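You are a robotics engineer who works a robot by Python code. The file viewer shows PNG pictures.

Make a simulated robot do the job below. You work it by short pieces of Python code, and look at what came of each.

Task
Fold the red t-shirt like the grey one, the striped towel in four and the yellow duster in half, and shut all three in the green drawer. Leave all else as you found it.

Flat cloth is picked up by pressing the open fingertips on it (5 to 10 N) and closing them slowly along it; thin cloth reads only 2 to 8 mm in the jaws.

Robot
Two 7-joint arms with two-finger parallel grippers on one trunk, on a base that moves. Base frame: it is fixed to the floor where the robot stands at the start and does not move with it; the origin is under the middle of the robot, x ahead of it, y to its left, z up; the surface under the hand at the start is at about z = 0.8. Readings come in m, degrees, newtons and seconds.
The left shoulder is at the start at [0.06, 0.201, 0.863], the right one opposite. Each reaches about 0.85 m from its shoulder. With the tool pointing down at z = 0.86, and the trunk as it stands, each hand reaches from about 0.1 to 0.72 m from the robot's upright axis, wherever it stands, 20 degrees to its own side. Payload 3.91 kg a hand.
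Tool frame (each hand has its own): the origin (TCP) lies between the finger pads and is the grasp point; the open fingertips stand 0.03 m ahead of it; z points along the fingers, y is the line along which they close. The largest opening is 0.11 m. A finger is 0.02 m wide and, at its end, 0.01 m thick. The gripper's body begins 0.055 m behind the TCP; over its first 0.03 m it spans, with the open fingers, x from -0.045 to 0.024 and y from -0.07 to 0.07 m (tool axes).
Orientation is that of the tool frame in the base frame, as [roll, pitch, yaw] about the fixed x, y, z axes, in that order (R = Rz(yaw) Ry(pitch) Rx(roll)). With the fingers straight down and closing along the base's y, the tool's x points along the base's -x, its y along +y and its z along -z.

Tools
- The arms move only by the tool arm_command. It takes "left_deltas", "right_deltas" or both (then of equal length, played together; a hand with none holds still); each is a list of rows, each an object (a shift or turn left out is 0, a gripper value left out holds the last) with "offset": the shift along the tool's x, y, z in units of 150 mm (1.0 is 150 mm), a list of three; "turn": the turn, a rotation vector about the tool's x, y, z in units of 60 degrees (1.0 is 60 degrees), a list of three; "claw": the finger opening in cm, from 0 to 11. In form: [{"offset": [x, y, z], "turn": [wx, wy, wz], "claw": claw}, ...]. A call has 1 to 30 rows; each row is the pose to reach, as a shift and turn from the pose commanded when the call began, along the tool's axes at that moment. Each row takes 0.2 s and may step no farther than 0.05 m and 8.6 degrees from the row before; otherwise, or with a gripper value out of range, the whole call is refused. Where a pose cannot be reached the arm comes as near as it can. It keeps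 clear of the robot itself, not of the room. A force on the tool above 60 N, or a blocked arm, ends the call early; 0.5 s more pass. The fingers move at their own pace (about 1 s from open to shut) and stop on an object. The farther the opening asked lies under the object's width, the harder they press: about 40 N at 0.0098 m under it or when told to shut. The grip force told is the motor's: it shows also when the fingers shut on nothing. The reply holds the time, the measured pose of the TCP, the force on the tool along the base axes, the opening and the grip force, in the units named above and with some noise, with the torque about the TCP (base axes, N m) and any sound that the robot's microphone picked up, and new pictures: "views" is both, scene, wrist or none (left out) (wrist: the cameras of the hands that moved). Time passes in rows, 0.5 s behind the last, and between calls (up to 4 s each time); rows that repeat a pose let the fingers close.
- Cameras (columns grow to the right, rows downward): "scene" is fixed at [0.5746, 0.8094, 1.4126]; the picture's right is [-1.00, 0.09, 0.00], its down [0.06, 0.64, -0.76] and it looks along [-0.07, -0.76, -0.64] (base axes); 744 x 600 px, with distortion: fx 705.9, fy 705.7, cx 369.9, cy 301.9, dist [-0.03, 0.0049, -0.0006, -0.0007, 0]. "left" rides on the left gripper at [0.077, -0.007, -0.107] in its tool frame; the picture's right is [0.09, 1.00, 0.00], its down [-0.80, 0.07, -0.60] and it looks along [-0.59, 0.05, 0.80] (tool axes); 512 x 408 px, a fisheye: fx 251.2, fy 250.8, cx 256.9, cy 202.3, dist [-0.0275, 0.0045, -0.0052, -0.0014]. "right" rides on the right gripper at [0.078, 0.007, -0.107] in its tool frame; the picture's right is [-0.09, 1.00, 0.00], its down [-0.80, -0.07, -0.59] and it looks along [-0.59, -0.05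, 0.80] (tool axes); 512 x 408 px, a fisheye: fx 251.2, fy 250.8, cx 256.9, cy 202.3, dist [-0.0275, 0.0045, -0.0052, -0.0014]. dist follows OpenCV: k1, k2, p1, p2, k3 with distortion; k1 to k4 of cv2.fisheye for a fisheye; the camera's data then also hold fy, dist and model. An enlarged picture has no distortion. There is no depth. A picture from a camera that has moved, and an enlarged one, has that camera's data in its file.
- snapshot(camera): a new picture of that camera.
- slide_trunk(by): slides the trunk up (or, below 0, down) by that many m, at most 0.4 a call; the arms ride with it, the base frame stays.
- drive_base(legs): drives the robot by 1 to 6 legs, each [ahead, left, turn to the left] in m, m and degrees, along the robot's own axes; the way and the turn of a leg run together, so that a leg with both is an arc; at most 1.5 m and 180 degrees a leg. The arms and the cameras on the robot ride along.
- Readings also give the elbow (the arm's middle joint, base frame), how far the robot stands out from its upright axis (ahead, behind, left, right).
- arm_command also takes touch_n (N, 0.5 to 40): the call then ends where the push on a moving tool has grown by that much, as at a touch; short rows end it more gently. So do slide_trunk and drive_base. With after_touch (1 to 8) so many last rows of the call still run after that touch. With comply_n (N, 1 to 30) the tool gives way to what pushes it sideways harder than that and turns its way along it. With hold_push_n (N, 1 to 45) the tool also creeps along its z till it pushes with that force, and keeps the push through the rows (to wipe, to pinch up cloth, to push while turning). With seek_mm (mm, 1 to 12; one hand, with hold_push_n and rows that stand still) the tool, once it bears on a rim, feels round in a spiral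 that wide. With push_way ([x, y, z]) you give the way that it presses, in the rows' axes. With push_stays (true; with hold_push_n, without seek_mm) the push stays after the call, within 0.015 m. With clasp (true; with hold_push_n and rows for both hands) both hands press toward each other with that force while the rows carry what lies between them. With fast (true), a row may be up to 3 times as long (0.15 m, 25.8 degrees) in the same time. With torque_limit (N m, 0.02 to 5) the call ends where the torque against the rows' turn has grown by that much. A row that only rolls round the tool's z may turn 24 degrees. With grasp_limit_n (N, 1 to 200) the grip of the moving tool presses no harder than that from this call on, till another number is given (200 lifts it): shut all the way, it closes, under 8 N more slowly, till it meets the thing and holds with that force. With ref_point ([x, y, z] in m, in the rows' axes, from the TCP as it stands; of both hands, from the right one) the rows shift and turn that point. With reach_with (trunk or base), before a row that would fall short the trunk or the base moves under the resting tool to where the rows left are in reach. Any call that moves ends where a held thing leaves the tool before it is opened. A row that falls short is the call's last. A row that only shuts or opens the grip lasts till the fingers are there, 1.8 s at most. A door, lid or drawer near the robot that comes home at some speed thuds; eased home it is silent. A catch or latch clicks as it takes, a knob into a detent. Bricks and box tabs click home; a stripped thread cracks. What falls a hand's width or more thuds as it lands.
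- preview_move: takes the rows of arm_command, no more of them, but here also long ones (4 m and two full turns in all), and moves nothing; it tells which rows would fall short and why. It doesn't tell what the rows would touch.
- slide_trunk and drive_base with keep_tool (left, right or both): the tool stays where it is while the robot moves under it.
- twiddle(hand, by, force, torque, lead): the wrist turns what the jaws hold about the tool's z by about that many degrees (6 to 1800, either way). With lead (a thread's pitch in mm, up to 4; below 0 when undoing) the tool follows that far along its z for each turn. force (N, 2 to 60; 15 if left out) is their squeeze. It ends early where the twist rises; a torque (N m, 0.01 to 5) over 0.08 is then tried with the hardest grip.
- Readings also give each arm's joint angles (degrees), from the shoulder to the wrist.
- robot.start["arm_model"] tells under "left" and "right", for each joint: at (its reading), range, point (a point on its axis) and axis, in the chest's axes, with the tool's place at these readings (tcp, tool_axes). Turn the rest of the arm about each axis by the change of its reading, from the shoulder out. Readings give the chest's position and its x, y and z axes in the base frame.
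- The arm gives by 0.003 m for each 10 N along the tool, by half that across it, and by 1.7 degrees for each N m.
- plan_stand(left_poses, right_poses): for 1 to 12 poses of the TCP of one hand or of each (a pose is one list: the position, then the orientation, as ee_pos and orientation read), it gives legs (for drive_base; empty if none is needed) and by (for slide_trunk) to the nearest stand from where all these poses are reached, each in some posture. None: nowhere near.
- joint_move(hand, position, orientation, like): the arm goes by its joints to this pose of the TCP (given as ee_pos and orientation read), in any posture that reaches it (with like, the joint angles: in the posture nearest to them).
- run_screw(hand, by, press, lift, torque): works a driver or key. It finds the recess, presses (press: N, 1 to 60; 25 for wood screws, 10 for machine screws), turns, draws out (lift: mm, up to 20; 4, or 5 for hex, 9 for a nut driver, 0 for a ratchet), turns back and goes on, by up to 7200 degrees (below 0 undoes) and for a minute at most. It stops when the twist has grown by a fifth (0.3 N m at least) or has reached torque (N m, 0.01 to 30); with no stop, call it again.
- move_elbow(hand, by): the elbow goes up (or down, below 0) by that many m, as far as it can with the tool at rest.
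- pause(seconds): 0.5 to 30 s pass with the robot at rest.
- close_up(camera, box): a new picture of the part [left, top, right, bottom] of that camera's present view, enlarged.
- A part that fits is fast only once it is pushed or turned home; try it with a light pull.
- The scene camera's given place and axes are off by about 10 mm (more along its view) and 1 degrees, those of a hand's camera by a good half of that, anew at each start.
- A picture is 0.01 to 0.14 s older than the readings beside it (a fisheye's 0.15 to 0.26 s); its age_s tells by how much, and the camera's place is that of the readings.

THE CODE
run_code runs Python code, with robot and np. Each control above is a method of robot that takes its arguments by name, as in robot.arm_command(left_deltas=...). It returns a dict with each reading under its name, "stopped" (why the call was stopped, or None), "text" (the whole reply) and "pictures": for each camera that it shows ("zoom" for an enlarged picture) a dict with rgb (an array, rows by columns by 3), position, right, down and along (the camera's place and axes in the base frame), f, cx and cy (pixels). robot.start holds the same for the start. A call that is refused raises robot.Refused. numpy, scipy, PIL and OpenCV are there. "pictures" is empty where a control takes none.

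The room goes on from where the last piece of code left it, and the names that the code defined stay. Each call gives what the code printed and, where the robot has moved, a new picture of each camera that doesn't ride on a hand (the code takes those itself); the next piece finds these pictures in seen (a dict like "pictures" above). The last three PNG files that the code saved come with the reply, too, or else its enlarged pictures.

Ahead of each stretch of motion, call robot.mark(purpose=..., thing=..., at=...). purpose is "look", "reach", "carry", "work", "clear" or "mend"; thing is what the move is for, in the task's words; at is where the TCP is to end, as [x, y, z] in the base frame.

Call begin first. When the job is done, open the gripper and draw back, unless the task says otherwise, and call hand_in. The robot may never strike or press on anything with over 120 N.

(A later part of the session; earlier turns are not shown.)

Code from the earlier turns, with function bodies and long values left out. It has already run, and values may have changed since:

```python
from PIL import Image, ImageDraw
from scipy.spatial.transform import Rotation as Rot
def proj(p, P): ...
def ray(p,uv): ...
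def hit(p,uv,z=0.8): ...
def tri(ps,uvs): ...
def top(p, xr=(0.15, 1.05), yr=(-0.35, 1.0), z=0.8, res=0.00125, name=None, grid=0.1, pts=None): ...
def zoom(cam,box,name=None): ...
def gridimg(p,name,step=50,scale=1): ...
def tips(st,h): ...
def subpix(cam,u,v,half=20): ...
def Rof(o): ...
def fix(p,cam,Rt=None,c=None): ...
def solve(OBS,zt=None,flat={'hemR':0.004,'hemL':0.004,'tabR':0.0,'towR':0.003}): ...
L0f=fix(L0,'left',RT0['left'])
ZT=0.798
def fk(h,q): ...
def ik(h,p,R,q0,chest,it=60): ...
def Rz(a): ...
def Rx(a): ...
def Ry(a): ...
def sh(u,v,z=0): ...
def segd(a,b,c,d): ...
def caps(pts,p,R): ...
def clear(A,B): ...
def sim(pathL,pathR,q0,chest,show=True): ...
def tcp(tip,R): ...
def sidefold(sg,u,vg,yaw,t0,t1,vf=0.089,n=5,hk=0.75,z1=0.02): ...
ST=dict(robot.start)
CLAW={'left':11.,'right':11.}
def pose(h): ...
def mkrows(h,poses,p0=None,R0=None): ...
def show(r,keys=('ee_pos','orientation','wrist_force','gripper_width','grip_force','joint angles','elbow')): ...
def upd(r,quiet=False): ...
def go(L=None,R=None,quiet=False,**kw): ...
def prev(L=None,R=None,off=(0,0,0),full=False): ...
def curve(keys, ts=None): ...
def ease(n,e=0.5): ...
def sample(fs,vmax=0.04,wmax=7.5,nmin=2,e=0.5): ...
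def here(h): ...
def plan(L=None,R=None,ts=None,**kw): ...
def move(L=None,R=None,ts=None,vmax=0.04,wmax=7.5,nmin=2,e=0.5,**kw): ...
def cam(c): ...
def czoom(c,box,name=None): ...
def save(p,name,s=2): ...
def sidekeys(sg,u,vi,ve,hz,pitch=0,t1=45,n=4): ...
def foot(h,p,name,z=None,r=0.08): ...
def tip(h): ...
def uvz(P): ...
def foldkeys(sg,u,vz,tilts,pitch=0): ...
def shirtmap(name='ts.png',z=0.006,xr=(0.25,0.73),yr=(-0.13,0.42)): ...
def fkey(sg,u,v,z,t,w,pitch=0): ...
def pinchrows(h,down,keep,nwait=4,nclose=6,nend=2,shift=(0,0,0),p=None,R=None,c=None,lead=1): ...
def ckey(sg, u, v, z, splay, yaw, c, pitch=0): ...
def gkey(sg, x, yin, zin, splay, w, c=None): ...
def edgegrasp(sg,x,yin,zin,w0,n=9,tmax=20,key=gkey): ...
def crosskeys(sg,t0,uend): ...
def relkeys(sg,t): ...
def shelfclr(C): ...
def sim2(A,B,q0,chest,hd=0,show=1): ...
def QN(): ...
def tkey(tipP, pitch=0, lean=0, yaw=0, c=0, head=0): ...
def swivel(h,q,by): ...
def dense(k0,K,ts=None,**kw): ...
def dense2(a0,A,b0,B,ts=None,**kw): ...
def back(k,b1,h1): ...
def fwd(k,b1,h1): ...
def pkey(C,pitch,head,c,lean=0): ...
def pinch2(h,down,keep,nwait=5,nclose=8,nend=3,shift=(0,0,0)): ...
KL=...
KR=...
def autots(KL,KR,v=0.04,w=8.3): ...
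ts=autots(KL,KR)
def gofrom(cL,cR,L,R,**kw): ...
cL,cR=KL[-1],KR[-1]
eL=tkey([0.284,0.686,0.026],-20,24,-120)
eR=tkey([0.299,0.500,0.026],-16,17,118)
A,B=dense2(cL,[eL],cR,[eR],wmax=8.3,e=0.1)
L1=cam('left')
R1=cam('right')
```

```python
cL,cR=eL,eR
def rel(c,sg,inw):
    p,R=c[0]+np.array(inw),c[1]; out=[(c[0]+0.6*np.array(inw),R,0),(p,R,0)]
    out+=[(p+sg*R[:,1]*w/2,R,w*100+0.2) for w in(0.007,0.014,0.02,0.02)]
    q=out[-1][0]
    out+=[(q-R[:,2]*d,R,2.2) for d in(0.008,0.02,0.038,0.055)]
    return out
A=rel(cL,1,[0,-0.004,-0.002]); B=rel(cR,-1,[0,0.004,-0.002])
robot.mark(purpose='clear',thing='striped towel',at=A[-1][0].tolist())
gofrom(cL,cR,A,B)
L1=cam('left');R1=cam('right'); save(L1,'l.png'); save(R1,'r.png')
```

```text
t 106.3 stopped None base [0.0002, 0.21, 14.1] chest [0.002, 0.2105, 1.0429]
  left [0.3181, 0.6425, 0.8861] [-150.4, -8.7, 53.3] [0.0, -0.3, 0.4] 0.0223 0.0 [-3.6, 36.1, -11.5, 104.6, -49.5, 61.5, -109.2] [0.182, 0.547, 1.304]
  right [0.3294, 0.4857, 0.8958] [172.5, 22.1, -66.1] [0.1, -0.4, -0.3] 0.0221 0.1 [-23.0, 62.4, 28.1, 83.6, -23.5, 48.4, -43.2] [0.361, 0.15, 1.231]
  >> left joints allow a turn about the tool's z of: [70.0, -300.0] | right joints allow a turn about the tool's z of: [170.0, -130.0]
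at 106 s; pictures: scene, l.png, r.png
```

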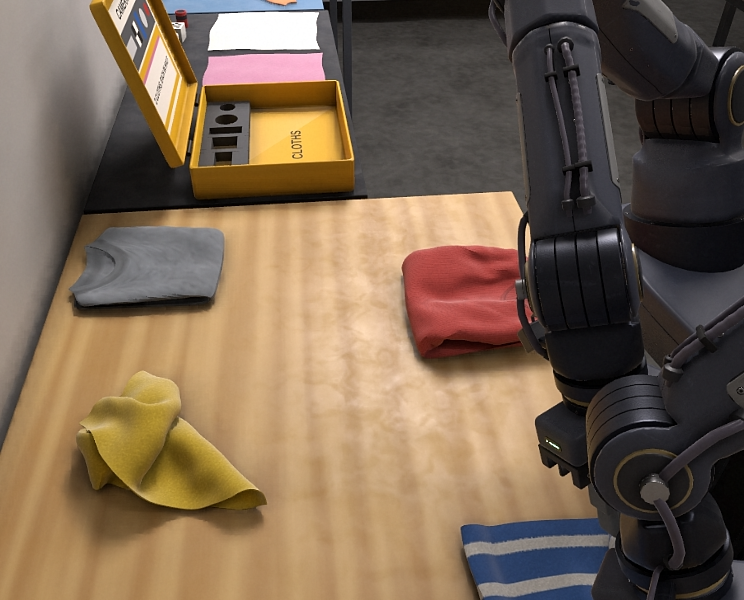

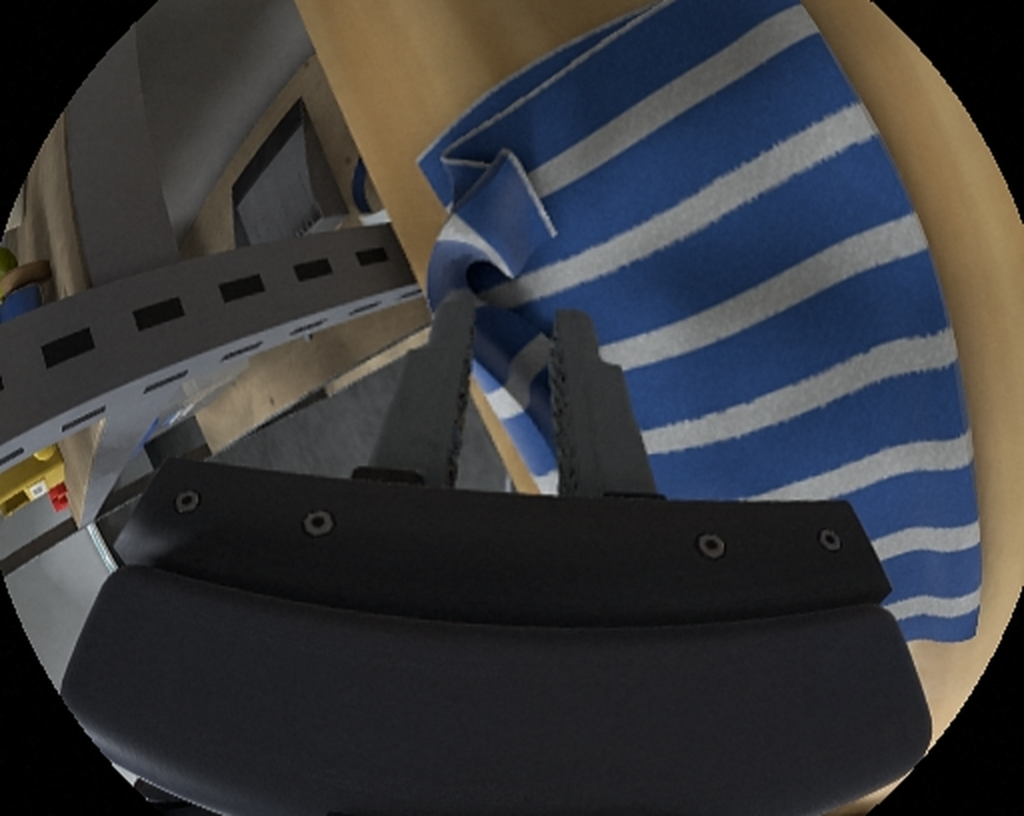

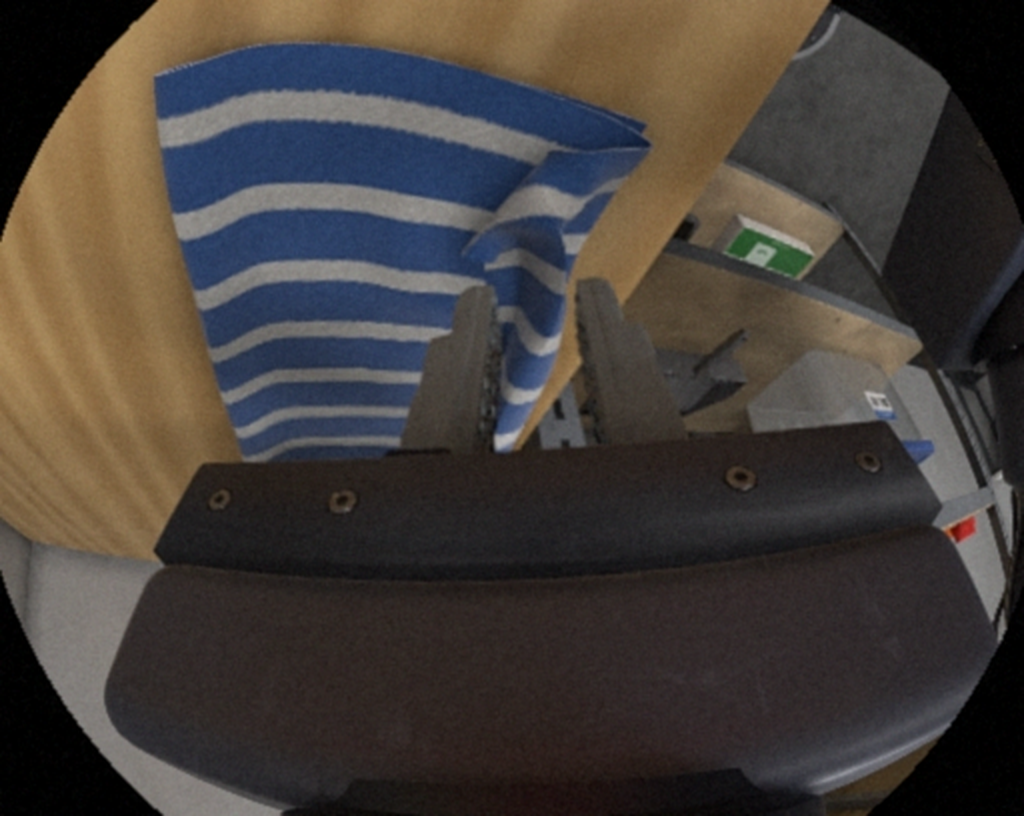

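```python
TL=czoom('left',[180,50,340,220],'a.png'); TR=czoom('right',[200,45,350,225],'b.png')
a=top(L1,xr=(0.22,0.54),yr=(0.40,0.80),z=ZT+0.008,res=0.0005,grid=0.05,name='t1.png'); b=top(R1,xr=(0.22,0.54),yr=(0.40,0.80),z=ZT+0.008,res=0.0005,grid=0.05,name='t2.png')
Image.fromarray(np.vstack([np.array(Image.open('t1.png')),np.array(Image.open('t2.png'))])).save('c.png')
I=np.hstack([TL['rgb'],TR['rgb']]); Image.fromarray(np.clip(I*1.5,0,255).astype(np.uint8)).resize((1536,768),Image.LANCZOS).save('a.png')
import os
for f in('t1.png','t2.png','b.png'): os.remove(f)
```

```text
at 106 s; pictures: c.png, a.png
```

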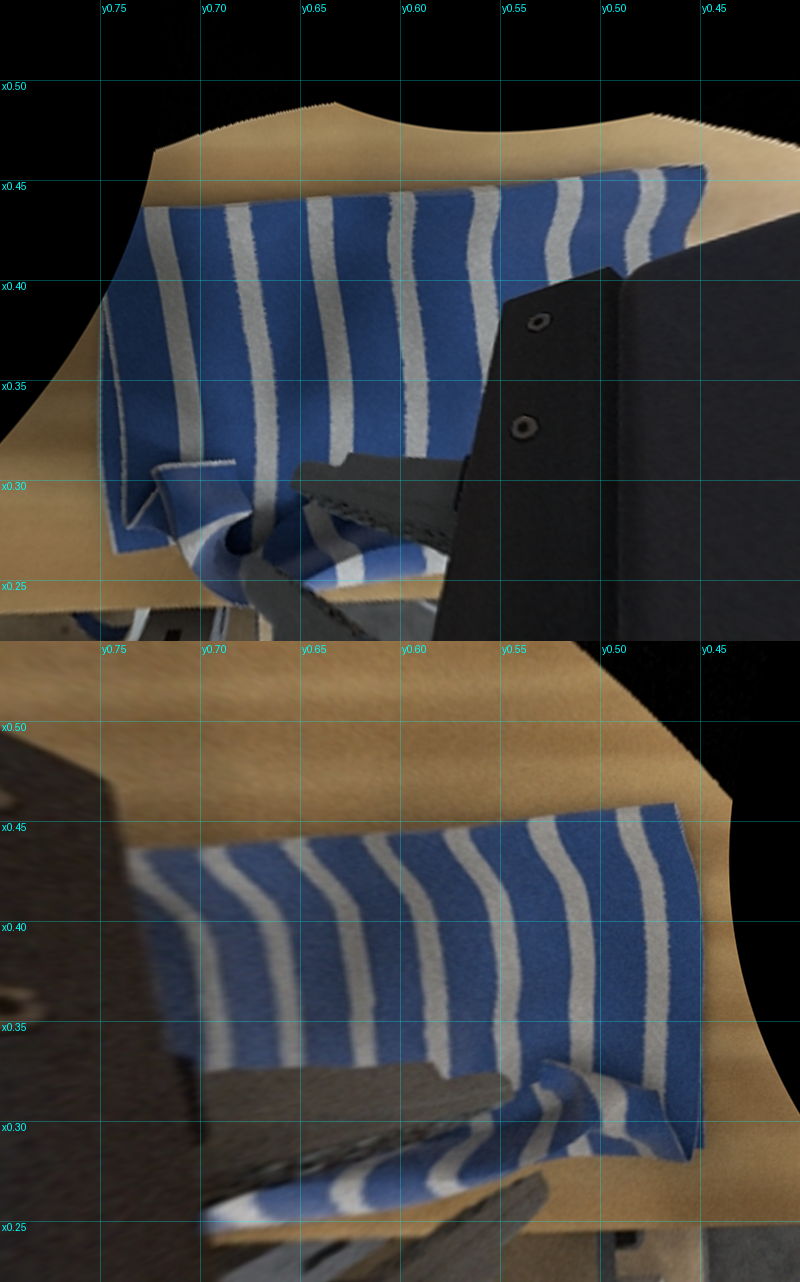

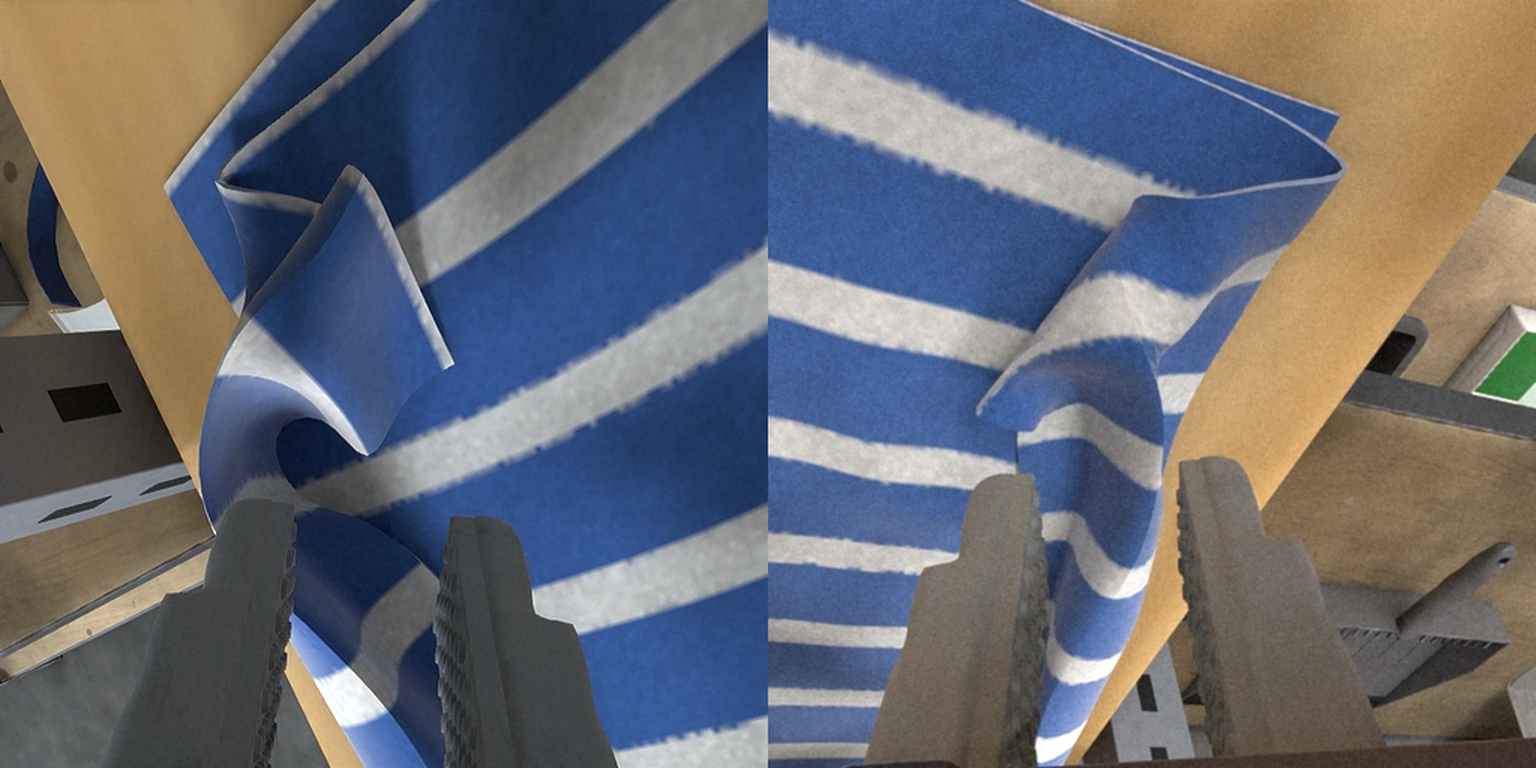

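```python
a=czoom('scene',[430,490,640,600],'a.png'); b=czoom('right',[65,5,215,125],'b.png'); c=czoom('left',[200,0,420,150],'c.png')
print(L1['position'],R1['position'])
S=cam('scene'); print(tri([S,R1],[(463,525),(77,38)]), tri([L1,R1],[(489,320),(77,38)]))
```

```text
[0.38858569 0.66010257 0.98523786] [0.38245042 0.40004667 0.96522107]
(array([0.4529, 0.4581, 0.8189]), [0.0002, 0.0002]) (array([0.4546, 0.4586, 0.8181]), [0.0013, 0.0013])
at 106 s; pictures: a.png, b.png, c.png
```

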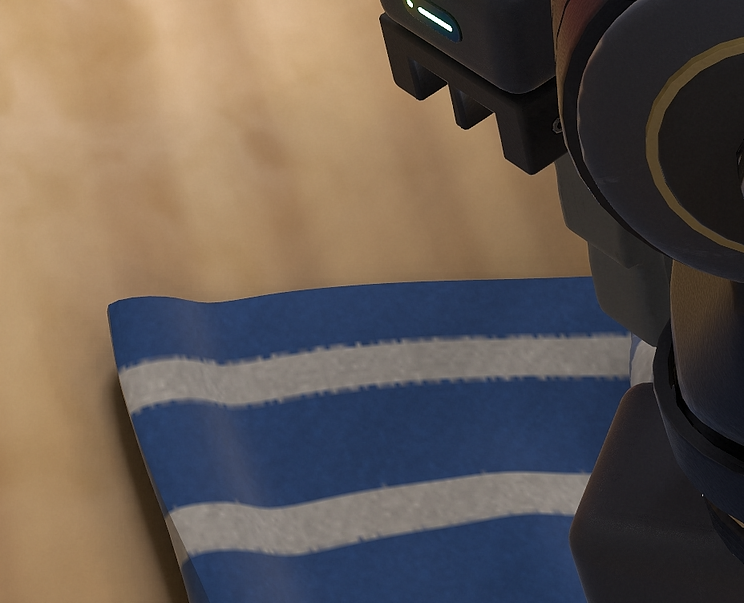

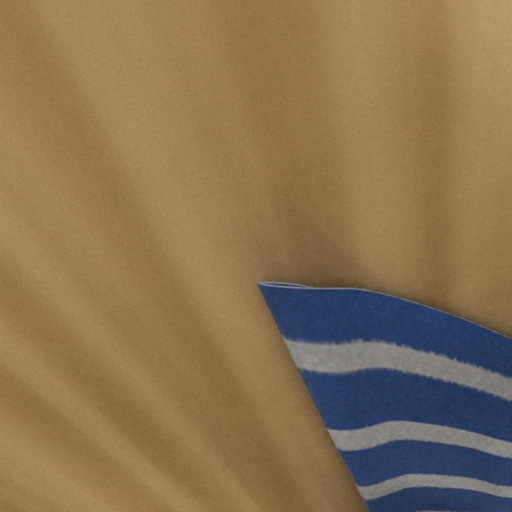

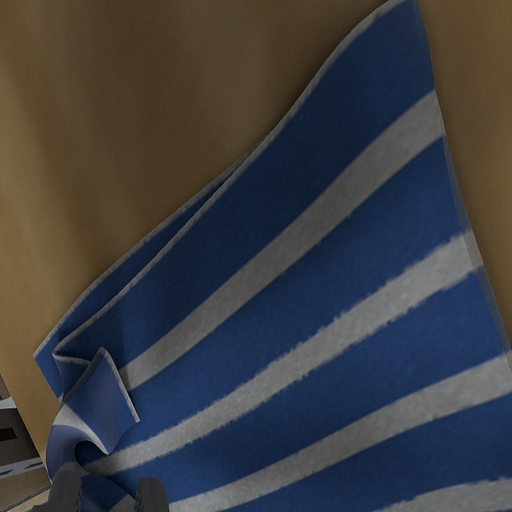

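```python
def vplane(p,uvs):
    d=ray(p,uvs); a=np.arctan2(d[:,1],d[:,0]); return p['position'][:2],np.degrees(a)
print(vplane(L1,[(60,232),(100,207),(150,172),(205,142)]))
print(vplane(L1,[(0,176),(100,137),(195,111)]), vplane(L1,[(80,238),(150,190),(212,150)]))
print(vplane(L0f,[(400,62),(450,76),(500,93)]),vplane(L0f,[(400,72),(450,91),(500,115)]))
gL=tkey([0.285,0.685,0.012],0,30,-90,8.0); gR=tkey([0.305,0.495,0.012],0,28,90,8.0)
hL=tkey([0.295,0.68,0.058],-6,29,-94,7.6); hR=tkey([0.31,0.495,0.062],-4,26,94,7.6)
A,B=plan([hL,gL],[hR,gR],[0,0.62,1],vmax=0.025); print(len(A),prev(A,B)); q=sim2(A,B,QN(),ST['chest position'],14.1,show=4)
UL=[tkey([0.32,0.69,0.09],0,28,-90),tkey([0.43,0.70,0.17],6,24,-90),tkey([0.56,0.705,0.13],14,18,-90),tkey([0.635,0.71,0.035],20,12,-90)]
UR=[tkey([0.34,0.50,0.09],0,28,90),tkey([0.45,0.51,0.17],6,28,90),tkey([0.58,0.517,0.13],14,28,90),tkey([0.652,0.522,0.035],20,26,90)]
A2,B2=dense2(gL,UL,gR,UR); sim2(A2,B2,q,ST['chest position'],14.1,show=4);
```

```text
(array([0.38858569, 0.66010257]), array([176.15206283, 175.08899126, 171.81245241, 168.23196068]))
(array([0.38858569, 0.66010257]), array([160.09759871, 159.32764009, 157.17408496])) (array([0.38858569, 0.66010257]), array([179.33316162, 176.32915306, 171.588676  ]))
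(array([0.22859425, 0.38187575]), array([94.57568929, 95.1921204 , 96.57486827])) (array([0.22859425, 0.38187575]), array([90.22590595, 90.45974604, 91.15518422]))
10 every row is in reach
L [  -4   36  -12  106  -50   59 -106] 0.0 [0.18 0.55 1.31] R [-23  62  27  85 -23  46 -41] 0.0 [0.36 0.15 1.23] clr 0.028 (1, 2) shelf 0.071
L [ -7  31 -20 115 -60  46 -78] 0.0 [0.16 0.54 1.32] R [-30  56  18  96 -24  28 -22] 0.0 [0.33 0.15 1.27] clr 0.051 (1, 2) shelf 0.043
L [ -9  35 -29 122 -78  31 -47] 0.0 [0.18 0.53 1.31] R [-39  58   7 102 -26  12 -11] 0.0 [0.3  0.19 1.27] clr 0.06 (1, 2) shelf 0.029
L [-10  37 -30 123 -83  28 -40] 0.0 [0.19 0.53 1.31] R [-40  60   6 103 -26   9 -10] 0.0 [0.3  0.2  1.27] clr 0.061 (1, 2) shelf 0.028
  worst arm-arm 0.028 shelf 0.028 ik 0.000
L [-10  35 -30 122 -80  29 -44] 0.0 [0.18 0.53 1.31] R [-40  59   6 103 -26  10 -10] 0.0 [0.3  0.19 1.27] clr 0.062 (1, 2) shelf 0.028
L [ -9  26 -24 116 -63  39 -66] 0.0 [0.13 0.53 1.34] R [-34  53  13  98 -24  22 -14] 0.0 [0.31 0.15 1.29] clr 0.068 (1, 2) shelf 0.04
L [ -7  26 -15  93 -44  53 -86] 0.0 [0.13 0.54 1.34] R [-28  50  17  80 -24  40 -24] 0.0 [0.32 0.12 1.29] clr 0.084 (1, 2) shelf 0.072
L [  0  44  -9  67 -34  52 -93] 0.0 [0.22 0.56 1.27] R [-22  63  16  58 -27  43 -38] 0.0 [0.37 0.15 1.22] clr 0.108 (1, 2) shelf 0.069
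L [  6  59  -4  51 -29  48 -97] 0.0 [0.27 0.58 1.2 ] R [-20  76  15  44 -30  41 -44] 0.0 [0.39 0.18 1.16] clr 0.12 (2, 2) shelf 0.064
L [  8  64  -2  47 -28  45 -99] 0.0 [0.28 0.58 1.17] R [-19  81  14  40 -31  39 -46] 0.0 [0.39 0.19 1.13] clr 0.124 (2, 2) shelf 0.065
  worst arm-arm 0.062 shelf 0.028 ik 0.000
at 106 s; pictures: scene
```

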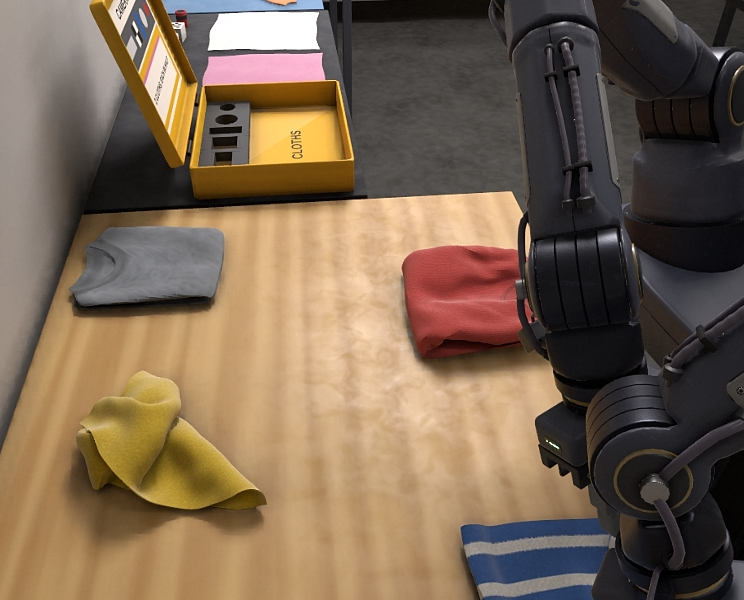

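```python
def shelfclr(C):
    m=9
    for a,b,r in C:
        P=a+np.linspace(0,1,20)[:,None]*(b-a)
        d=np.hypot(np.maximum(P[:,0]-0.225,0),np.maximum(0.68-P[:,1],0))-r; m=min(m,d.min())
    return m
hL=tkey([0.290,0.668,0.052],0,30,-90,8.0); hR=tkey([0.305,0.49,0.052],0,28,90,8.0)
A,B=plan([hL],[hR],vmax=0.025); sim2(A,B,QN(),ST['chest position'],14.1,show=40)
robot.mark(purpose='mend',thing='striped towel',at=gL[0].tolist())
move([hL],[hR],vmax=0.025)
L2=cam('left');R2=cam('right'); save(L2,'l.png'); save(R2,'r.png')
```

```text
L [  -4   36  -12  106  -50   59 -106] 0.0 [0.18 0.55 1.31] R [-23  62  27  85 -24  46 -41] 0.0 [0.36 0.15 1.23] clr 0.026 (1, 2) shelf 0.056
L [-12  30 -26 123 -74  35 -50] 0.0 [0.15 0.52 1.33] R [-39  54   8 104 -25  14 -10] 0.0 [0.29 0.17 1.29] clr 0.05 (1, 2) shelf 0.036
  worst arm-arm 0.026 shelf 0.035 ik 0.000
t 108.4 stopped None base [0.0002, 0.21, 14.1] chest [0.0015, 0.2104, 1.0429]
  left [0.2898, 0.6527, 0.8765] [179.6, -29.6, 90.2] [-0.2, 0.1, 0.9] 0.0802 0.1 [-12.0, 28.8, -25.8, 123.7, -73.7, 35.5, -50.0] [0.146, 0.525, 1.333]
  right [0.305, 0.4757, 0.8764] [180.0, 28.0, -90.0] [0.6, -0.1, -0.3] 0.08 0.1 [-39.2, 53.7, 8.0, 103.8, -24.2, 14.1, -10.7] [0.289, 0.17, 1.29]
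  >> left joints allow a turn about the tool's z of: [120.0, -330.0] | right joints allow a turn about the tool's z of: [260.0, -200.0]
at 108 s; pictures: scene, l.png, r.png
```

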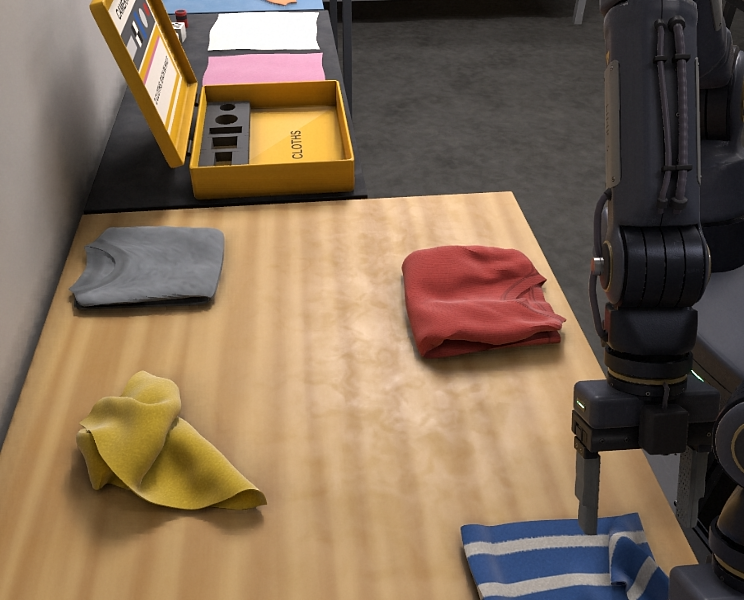

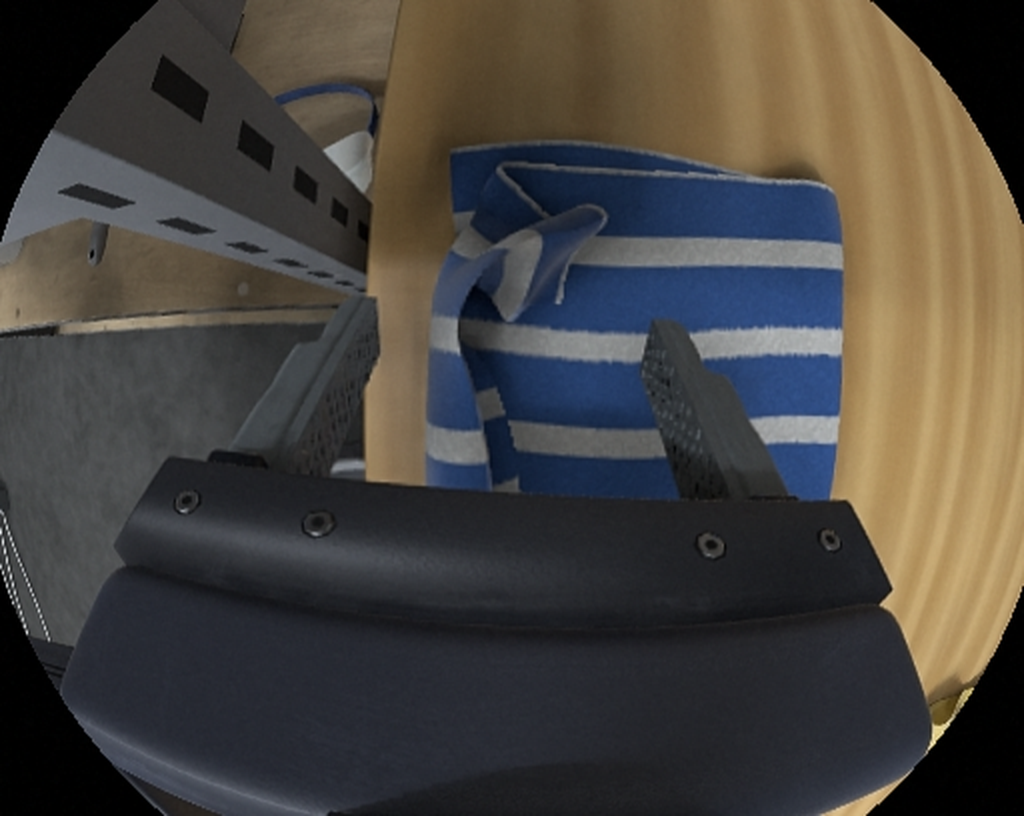

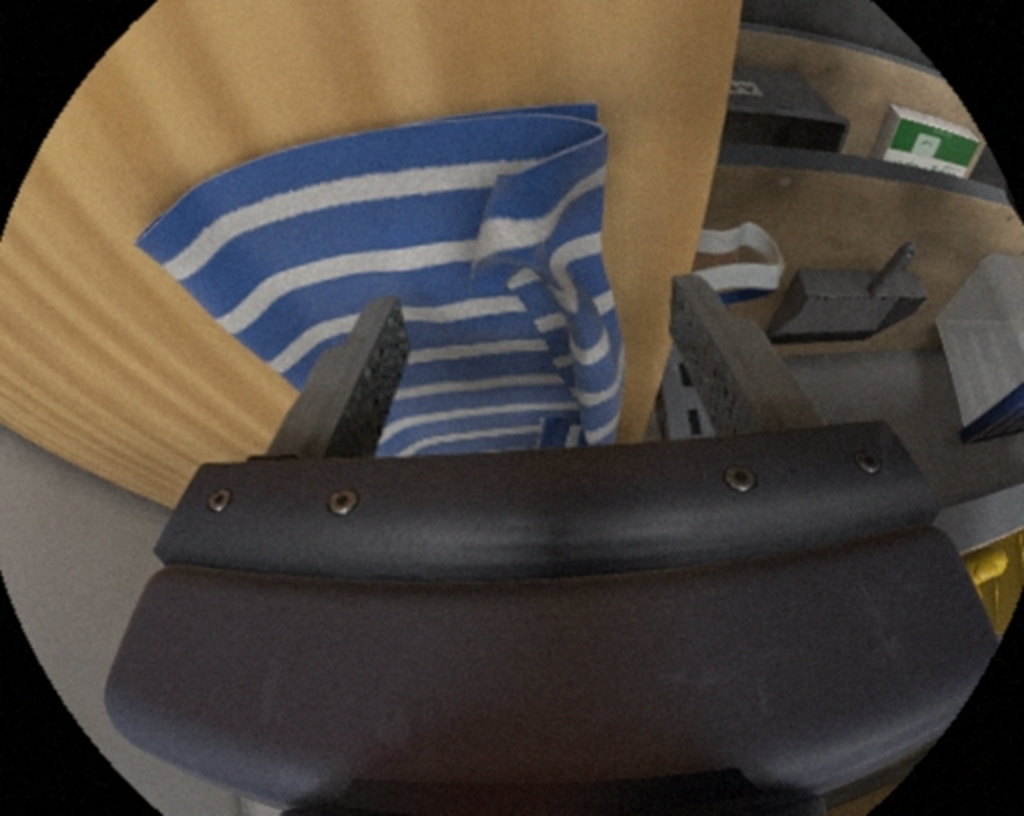

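```python
for n,a,b in(('corner',(452/1.5,365/1.5),(280,152)),('apex',(350/1.5,168/1.5),(302.5,106)),('low',(368/1.5,455/1.5),(257,160)),('bend',(218/1.5,182/1.5),(250,83))):
    print(n,tri([TL,L2],[a,b]))
for n,a,b in(('corner',((980-768)/1.5,412/1.5),(236,138)),('apex',((1140-768)/1.5,198/1.5),(248.5,87.5)),('bend',((1345-768)/1.5,168/1.5),(303.5,65))):
    print(n,tri([TR,R2],[a,b]))
print(vplane(L2,[(27.5,65),(100,97),(160,125)]),vplane(L2,[(90,5),(150,65)]))
print(hit(L2,[(214,190),(213,230)],ZT+0.02))
```

```text
corner (array([0.309 , 0.682 , 0.8032]), [0.0003, 0.0003])
apex (array([0.3184, 0.713 , 0.834 ]), [0.0004, 0.0004])
low (array([0.291 , 0.673 , 0.8164]), [0.0003, 0.0003])
bend (array([0.2812, 0.7333, 0.8132]), [0.0, 0.0])
corner (array([0.3304, 0.5256, 0.8059]), [0.002, 0.002])
apex (array([0.315 , 0.4714, 0.8072]), [0.0002, 0.0002])
bend (array([0.2808, 0.4545, 0.809 ]), [0.0, 0.0])
(array([0.28473004, 0.66447933]), array([156.11738963, 155.99450475, 155.39196244])) (array([0.28473004, 0.66447933]), array([136.30598996, 135.90181065]))
[[0.2615 0.6493 0.818 ]
 [0.2623 0.6195 0.818 ]]
at 108 s; pictures: none, as the robot has not moved
```

```python
A=[tkey([0.290,0.671,0.034],0,30,-90,8),tkey([0.290,0.674,0.018],0,30,-90,8),tkey([0.290,0.675,0.0125],0,30,-90,8)]
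B=[tkey([0.305,0.493,0.034],0,28,90,8),tkey([0.305,0.496,0.018],0,28,90,8),tkey([0.305,0.497,0.0125],0,28,90,8)]
for i in range(1,9):
    s=i/8; A.append(tkey([0.290-0.008*s,0.675,0.0125],0,30,-90,8*(1-s))); B.append(tkey([0.305-0.004*s,0.497,0.0125],0,28,90,8*(1-s)))
A+=[A[-1]]*2; B+=[B[-1]]*2
go(A,B)
L2=cam('left');R2=cam('right'); save(L2,'l.png'); save(R2,'r.png')
```

```text
t 111.6 stopped None base [0.0002, 0.21, 14.1] chest [0.0015, 0.2104, 1.0424]
  left [0.2823, 0.6606, 0.8369] [-179.7, -30.4, 89.9] [-0.3, -0.7, 1.1] 0.0029 35.5 [-11.8, 37.0, -30.5, 124.0, -83.4, 29.0, -38.3] [0.189, 0.519, 1.311]
  right [0.3002, 0.4835, 0.8374] [179.9, 27.7, -89.9] [0.1, 0.2, 0.8] 0.0059 34.3 [-41.1, 59.6, 5.2, 102.5, -24.7, 9.2, -9.7] [0.291, 0.199, 1.269]
  >> left joints allow a turn about the tool's z of: [130.0, -340.0] | right joints allow a turn about the tool's z of: [270.0, -200.0]
at 112 s; pictures: scene, l.png, r.png
```

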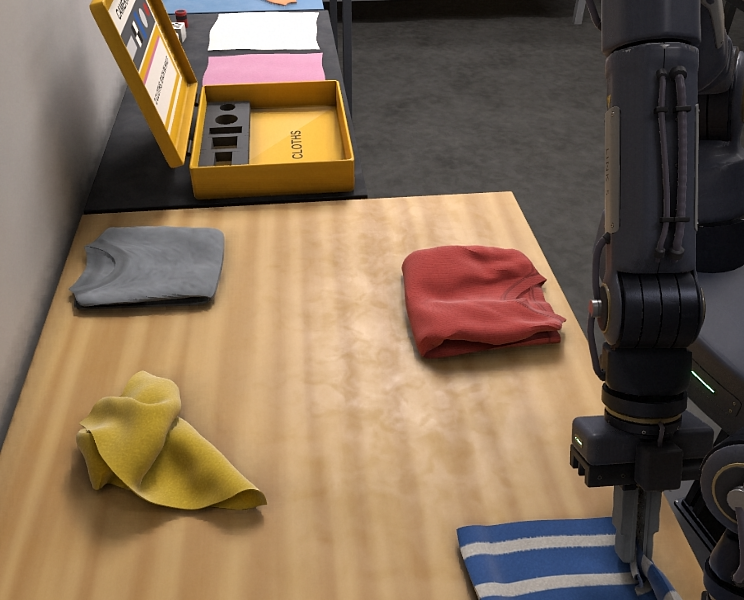

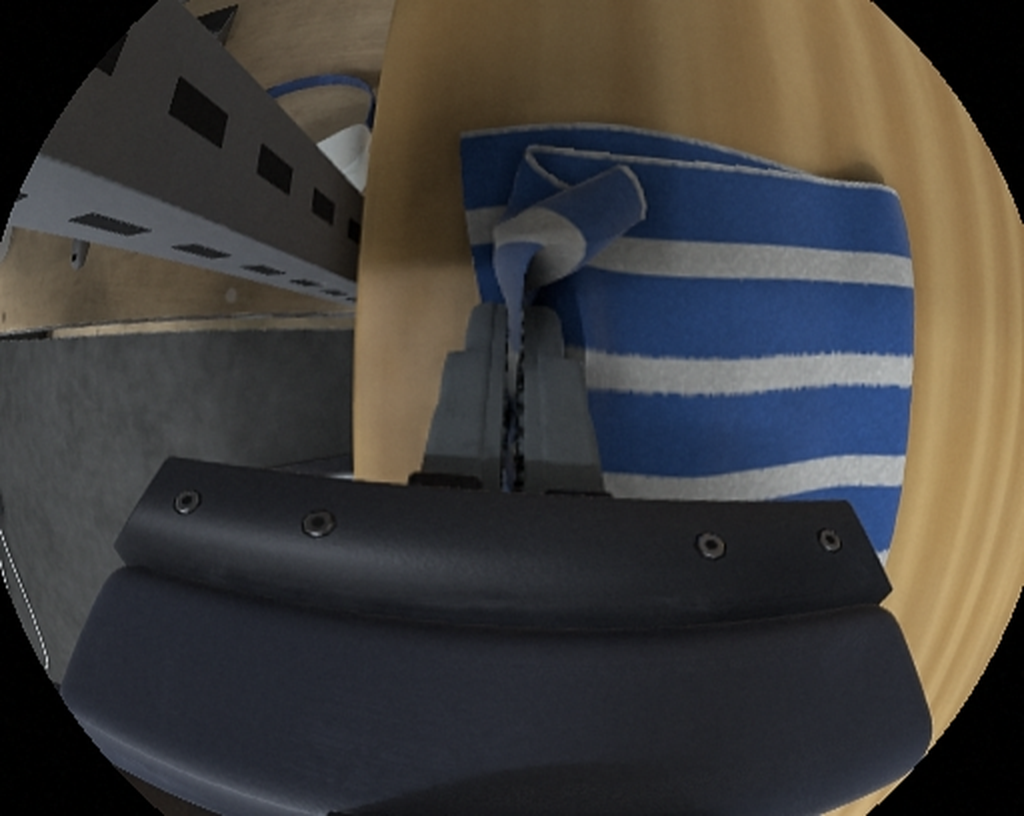

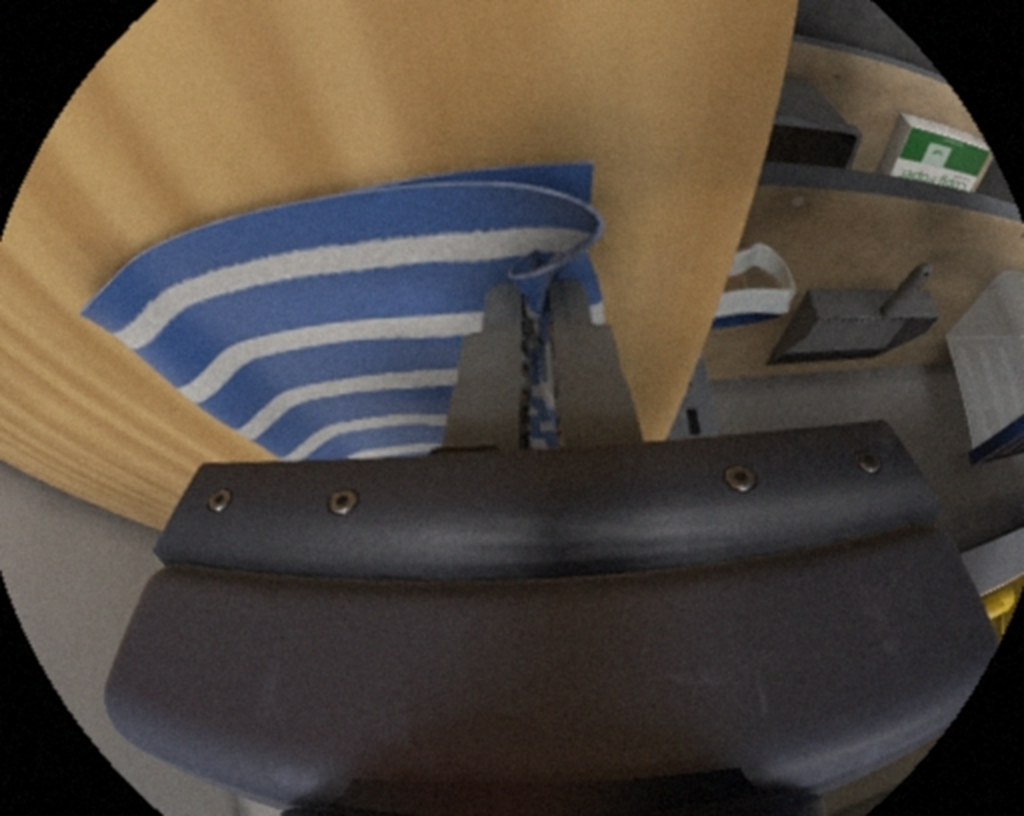

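```python
UL=[tkey([0.31,0.677,0.08],0,29,-90),tkey([0.38,0.681,0.145],4,27,-90),tkey([0.46,0.686,0.165],8,24,-90)]
UR=[tkey([0.328,0.50,0.08],0,28,90),tkey([0.398,0.504,0.145],4,28,90),tkey([0.478,0.509,0.165],8,28,90)]
robot.mark(purpose='mend',thing='striped towel',at=[0.63,0.69,0.86])
ts=autots(UL,UR); move(UL,UR,ts,vmax=0.035)
L2=cam('left');R2=cam('right'); save(L2,'l.png'); save(R2,'r.png')
```

```text
t 114.3 stopped None base [0.0002, 0.2099, 14.1] chest [0.0023, 0.2104, 1.0424]
  left [0.456, 0.6733, 0.99] [171.0, -23.9, 93.8] [0.1, 0.0, 0.4] 0.0027 35.6 [-8.1, 30.8, -13.9, 87.4, -43.2, 52.6, -83.4] [0.157, 0.535, 1.324]
  right [0.4749, 0.4929, 0.9891] [-170.8, 27.9, -86.2] [0.3, -0.2, -0.6] 0.0059 34.8 [-26.6, 52.2, 15.5, 75.3, -23.9, 40.7, -28.8] [0.329, 0.127, 1.278]
  >> left joints allow a turn about the tool's z of: [90.0, -320.0] | right joints allow a turn about the tool's z of: [250.0, -160.0]
at 115 s; pictures: scene, l.png, r.png
```

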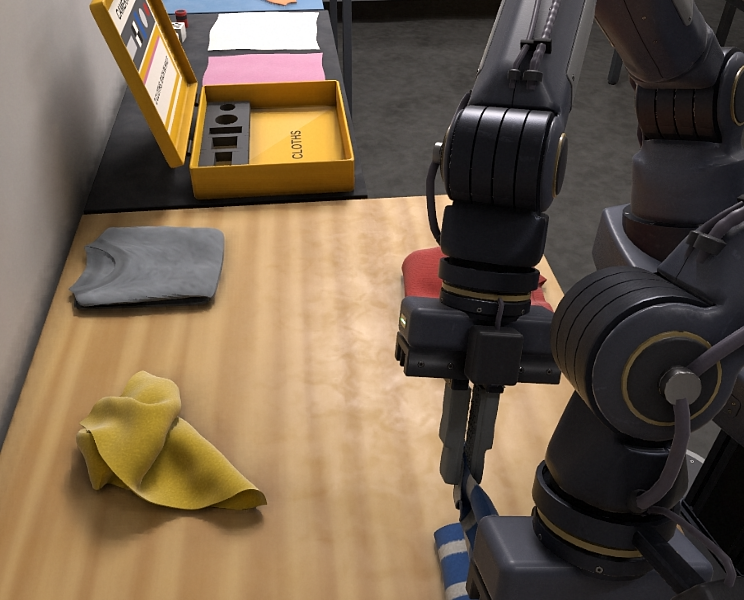

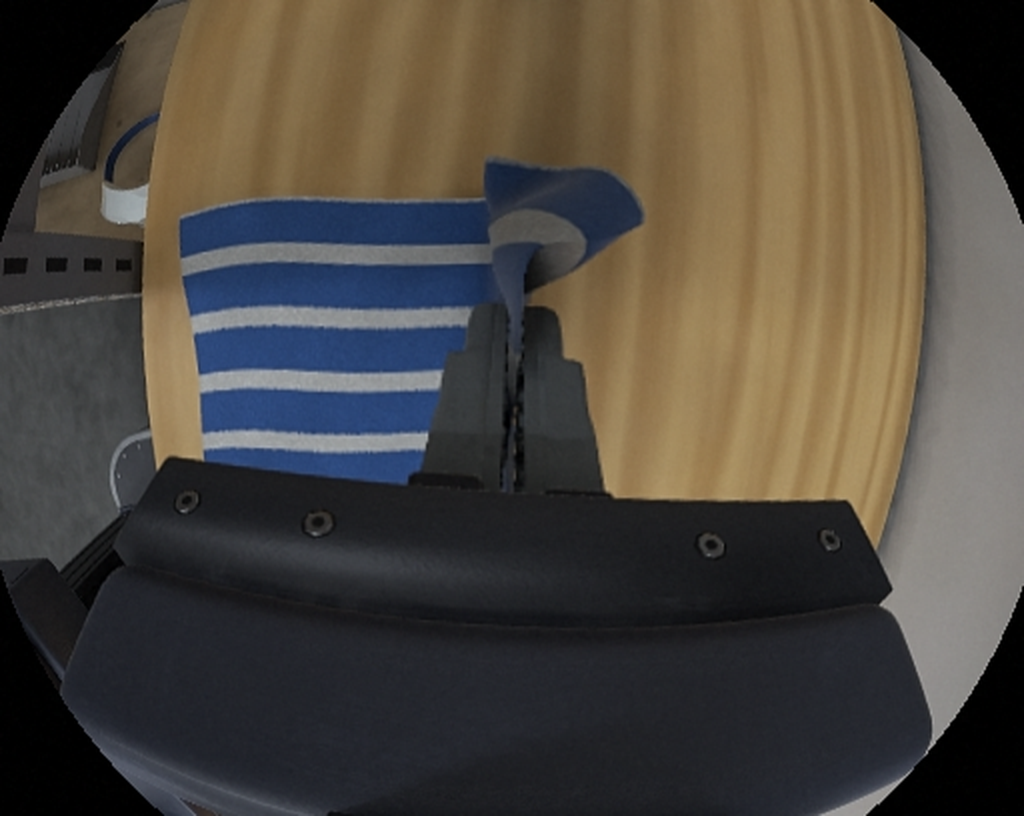

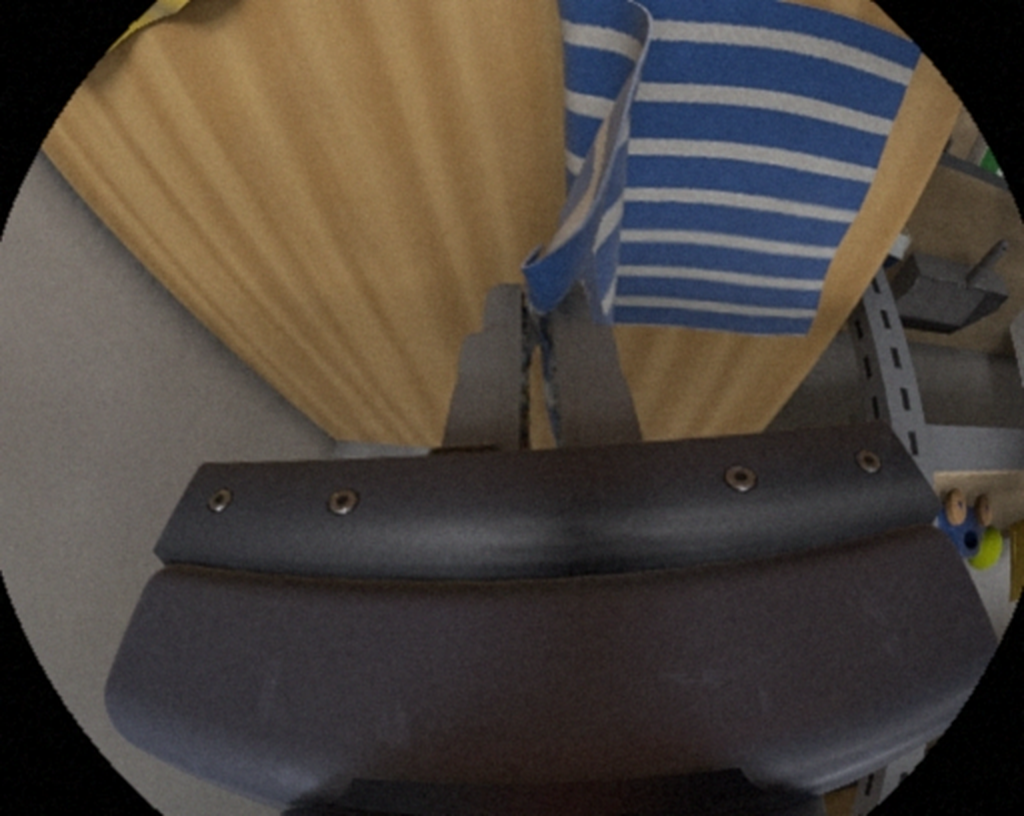

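```python
UL=[tkey([0.545,0.692,0.125],14,20,-90),tkey([0.612,0.697,0.068],19,16,-90),tkey([0.650,0.70,0.03],22,13,-90)]
UR=[tkey([0.563,0.514,0.125],14,28,90),tkey([0.63,0.519,0.068],19,27,90),tkey([0.668,0.522,0.03],22,26,90)]
ts=autots(UL,UR); A,B=plan(UL,UR,ts,vmax=0.03); print(prev(A,B)); sim2(A,B,QN(),ST['chest position'],14.1,show=40)
move(UL,UR,ts,vmax=0.03)
L2=cam('left');R2=cam('right'); save(L2,'l.png'); save(R2,'r.png')
```

```text
every row is in reach
L [ -7  33 -13  85 -42  52 -84] 0.0 [0.17 0.54 1.32] R [-26  54  15  73 -24  41 -30] 0.0 [0.34 0.13 1.27] clr 0.079 (1, 2) shelf 0.076
L [  7  65  -2  46 -31  43 -96] 0.0 [0.29 0.58 1.16] R [-19  83  13  36 -30  39 -48] 0.0 [0.39 0.19 1.12] clr 0.111 (2, 2) shelf 0.061
  worst arm-arm 0.079 shelf 0.060 ik 0.000
t 117.4 stopped None base [0.0002, 0.2099, 14.1] chest [0.0028, 0.2107, 1.0424]
  left [0.6385, 0.693, 0.8541] [157.7, -12.2, 94.6] [0.0, -0.8, 0.3] 0.0027 35.9 [7.2, 64.8, -1.5, 46.8, -31.3, 43.0, -95.3] [0.283, 0.575, 1.165]
  right [0.6574, 0.51, 0.8529] [-155.8, 24.1, -79.2] [-0.1, 1.2, -0.4] 0.0025 40.4 [-19.3, 82.9, 13.0, 36.3, -30.0, 38.7, -48.1] [0.392, 0.192, 1.12]
  >> left joints allow a turn about the tool's z of: [80.0, -300.0] | right joints allow a turn about the tool's z of: [240.0, -130.0]
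at 118 s; pictures: scene, l.png, r.png
```

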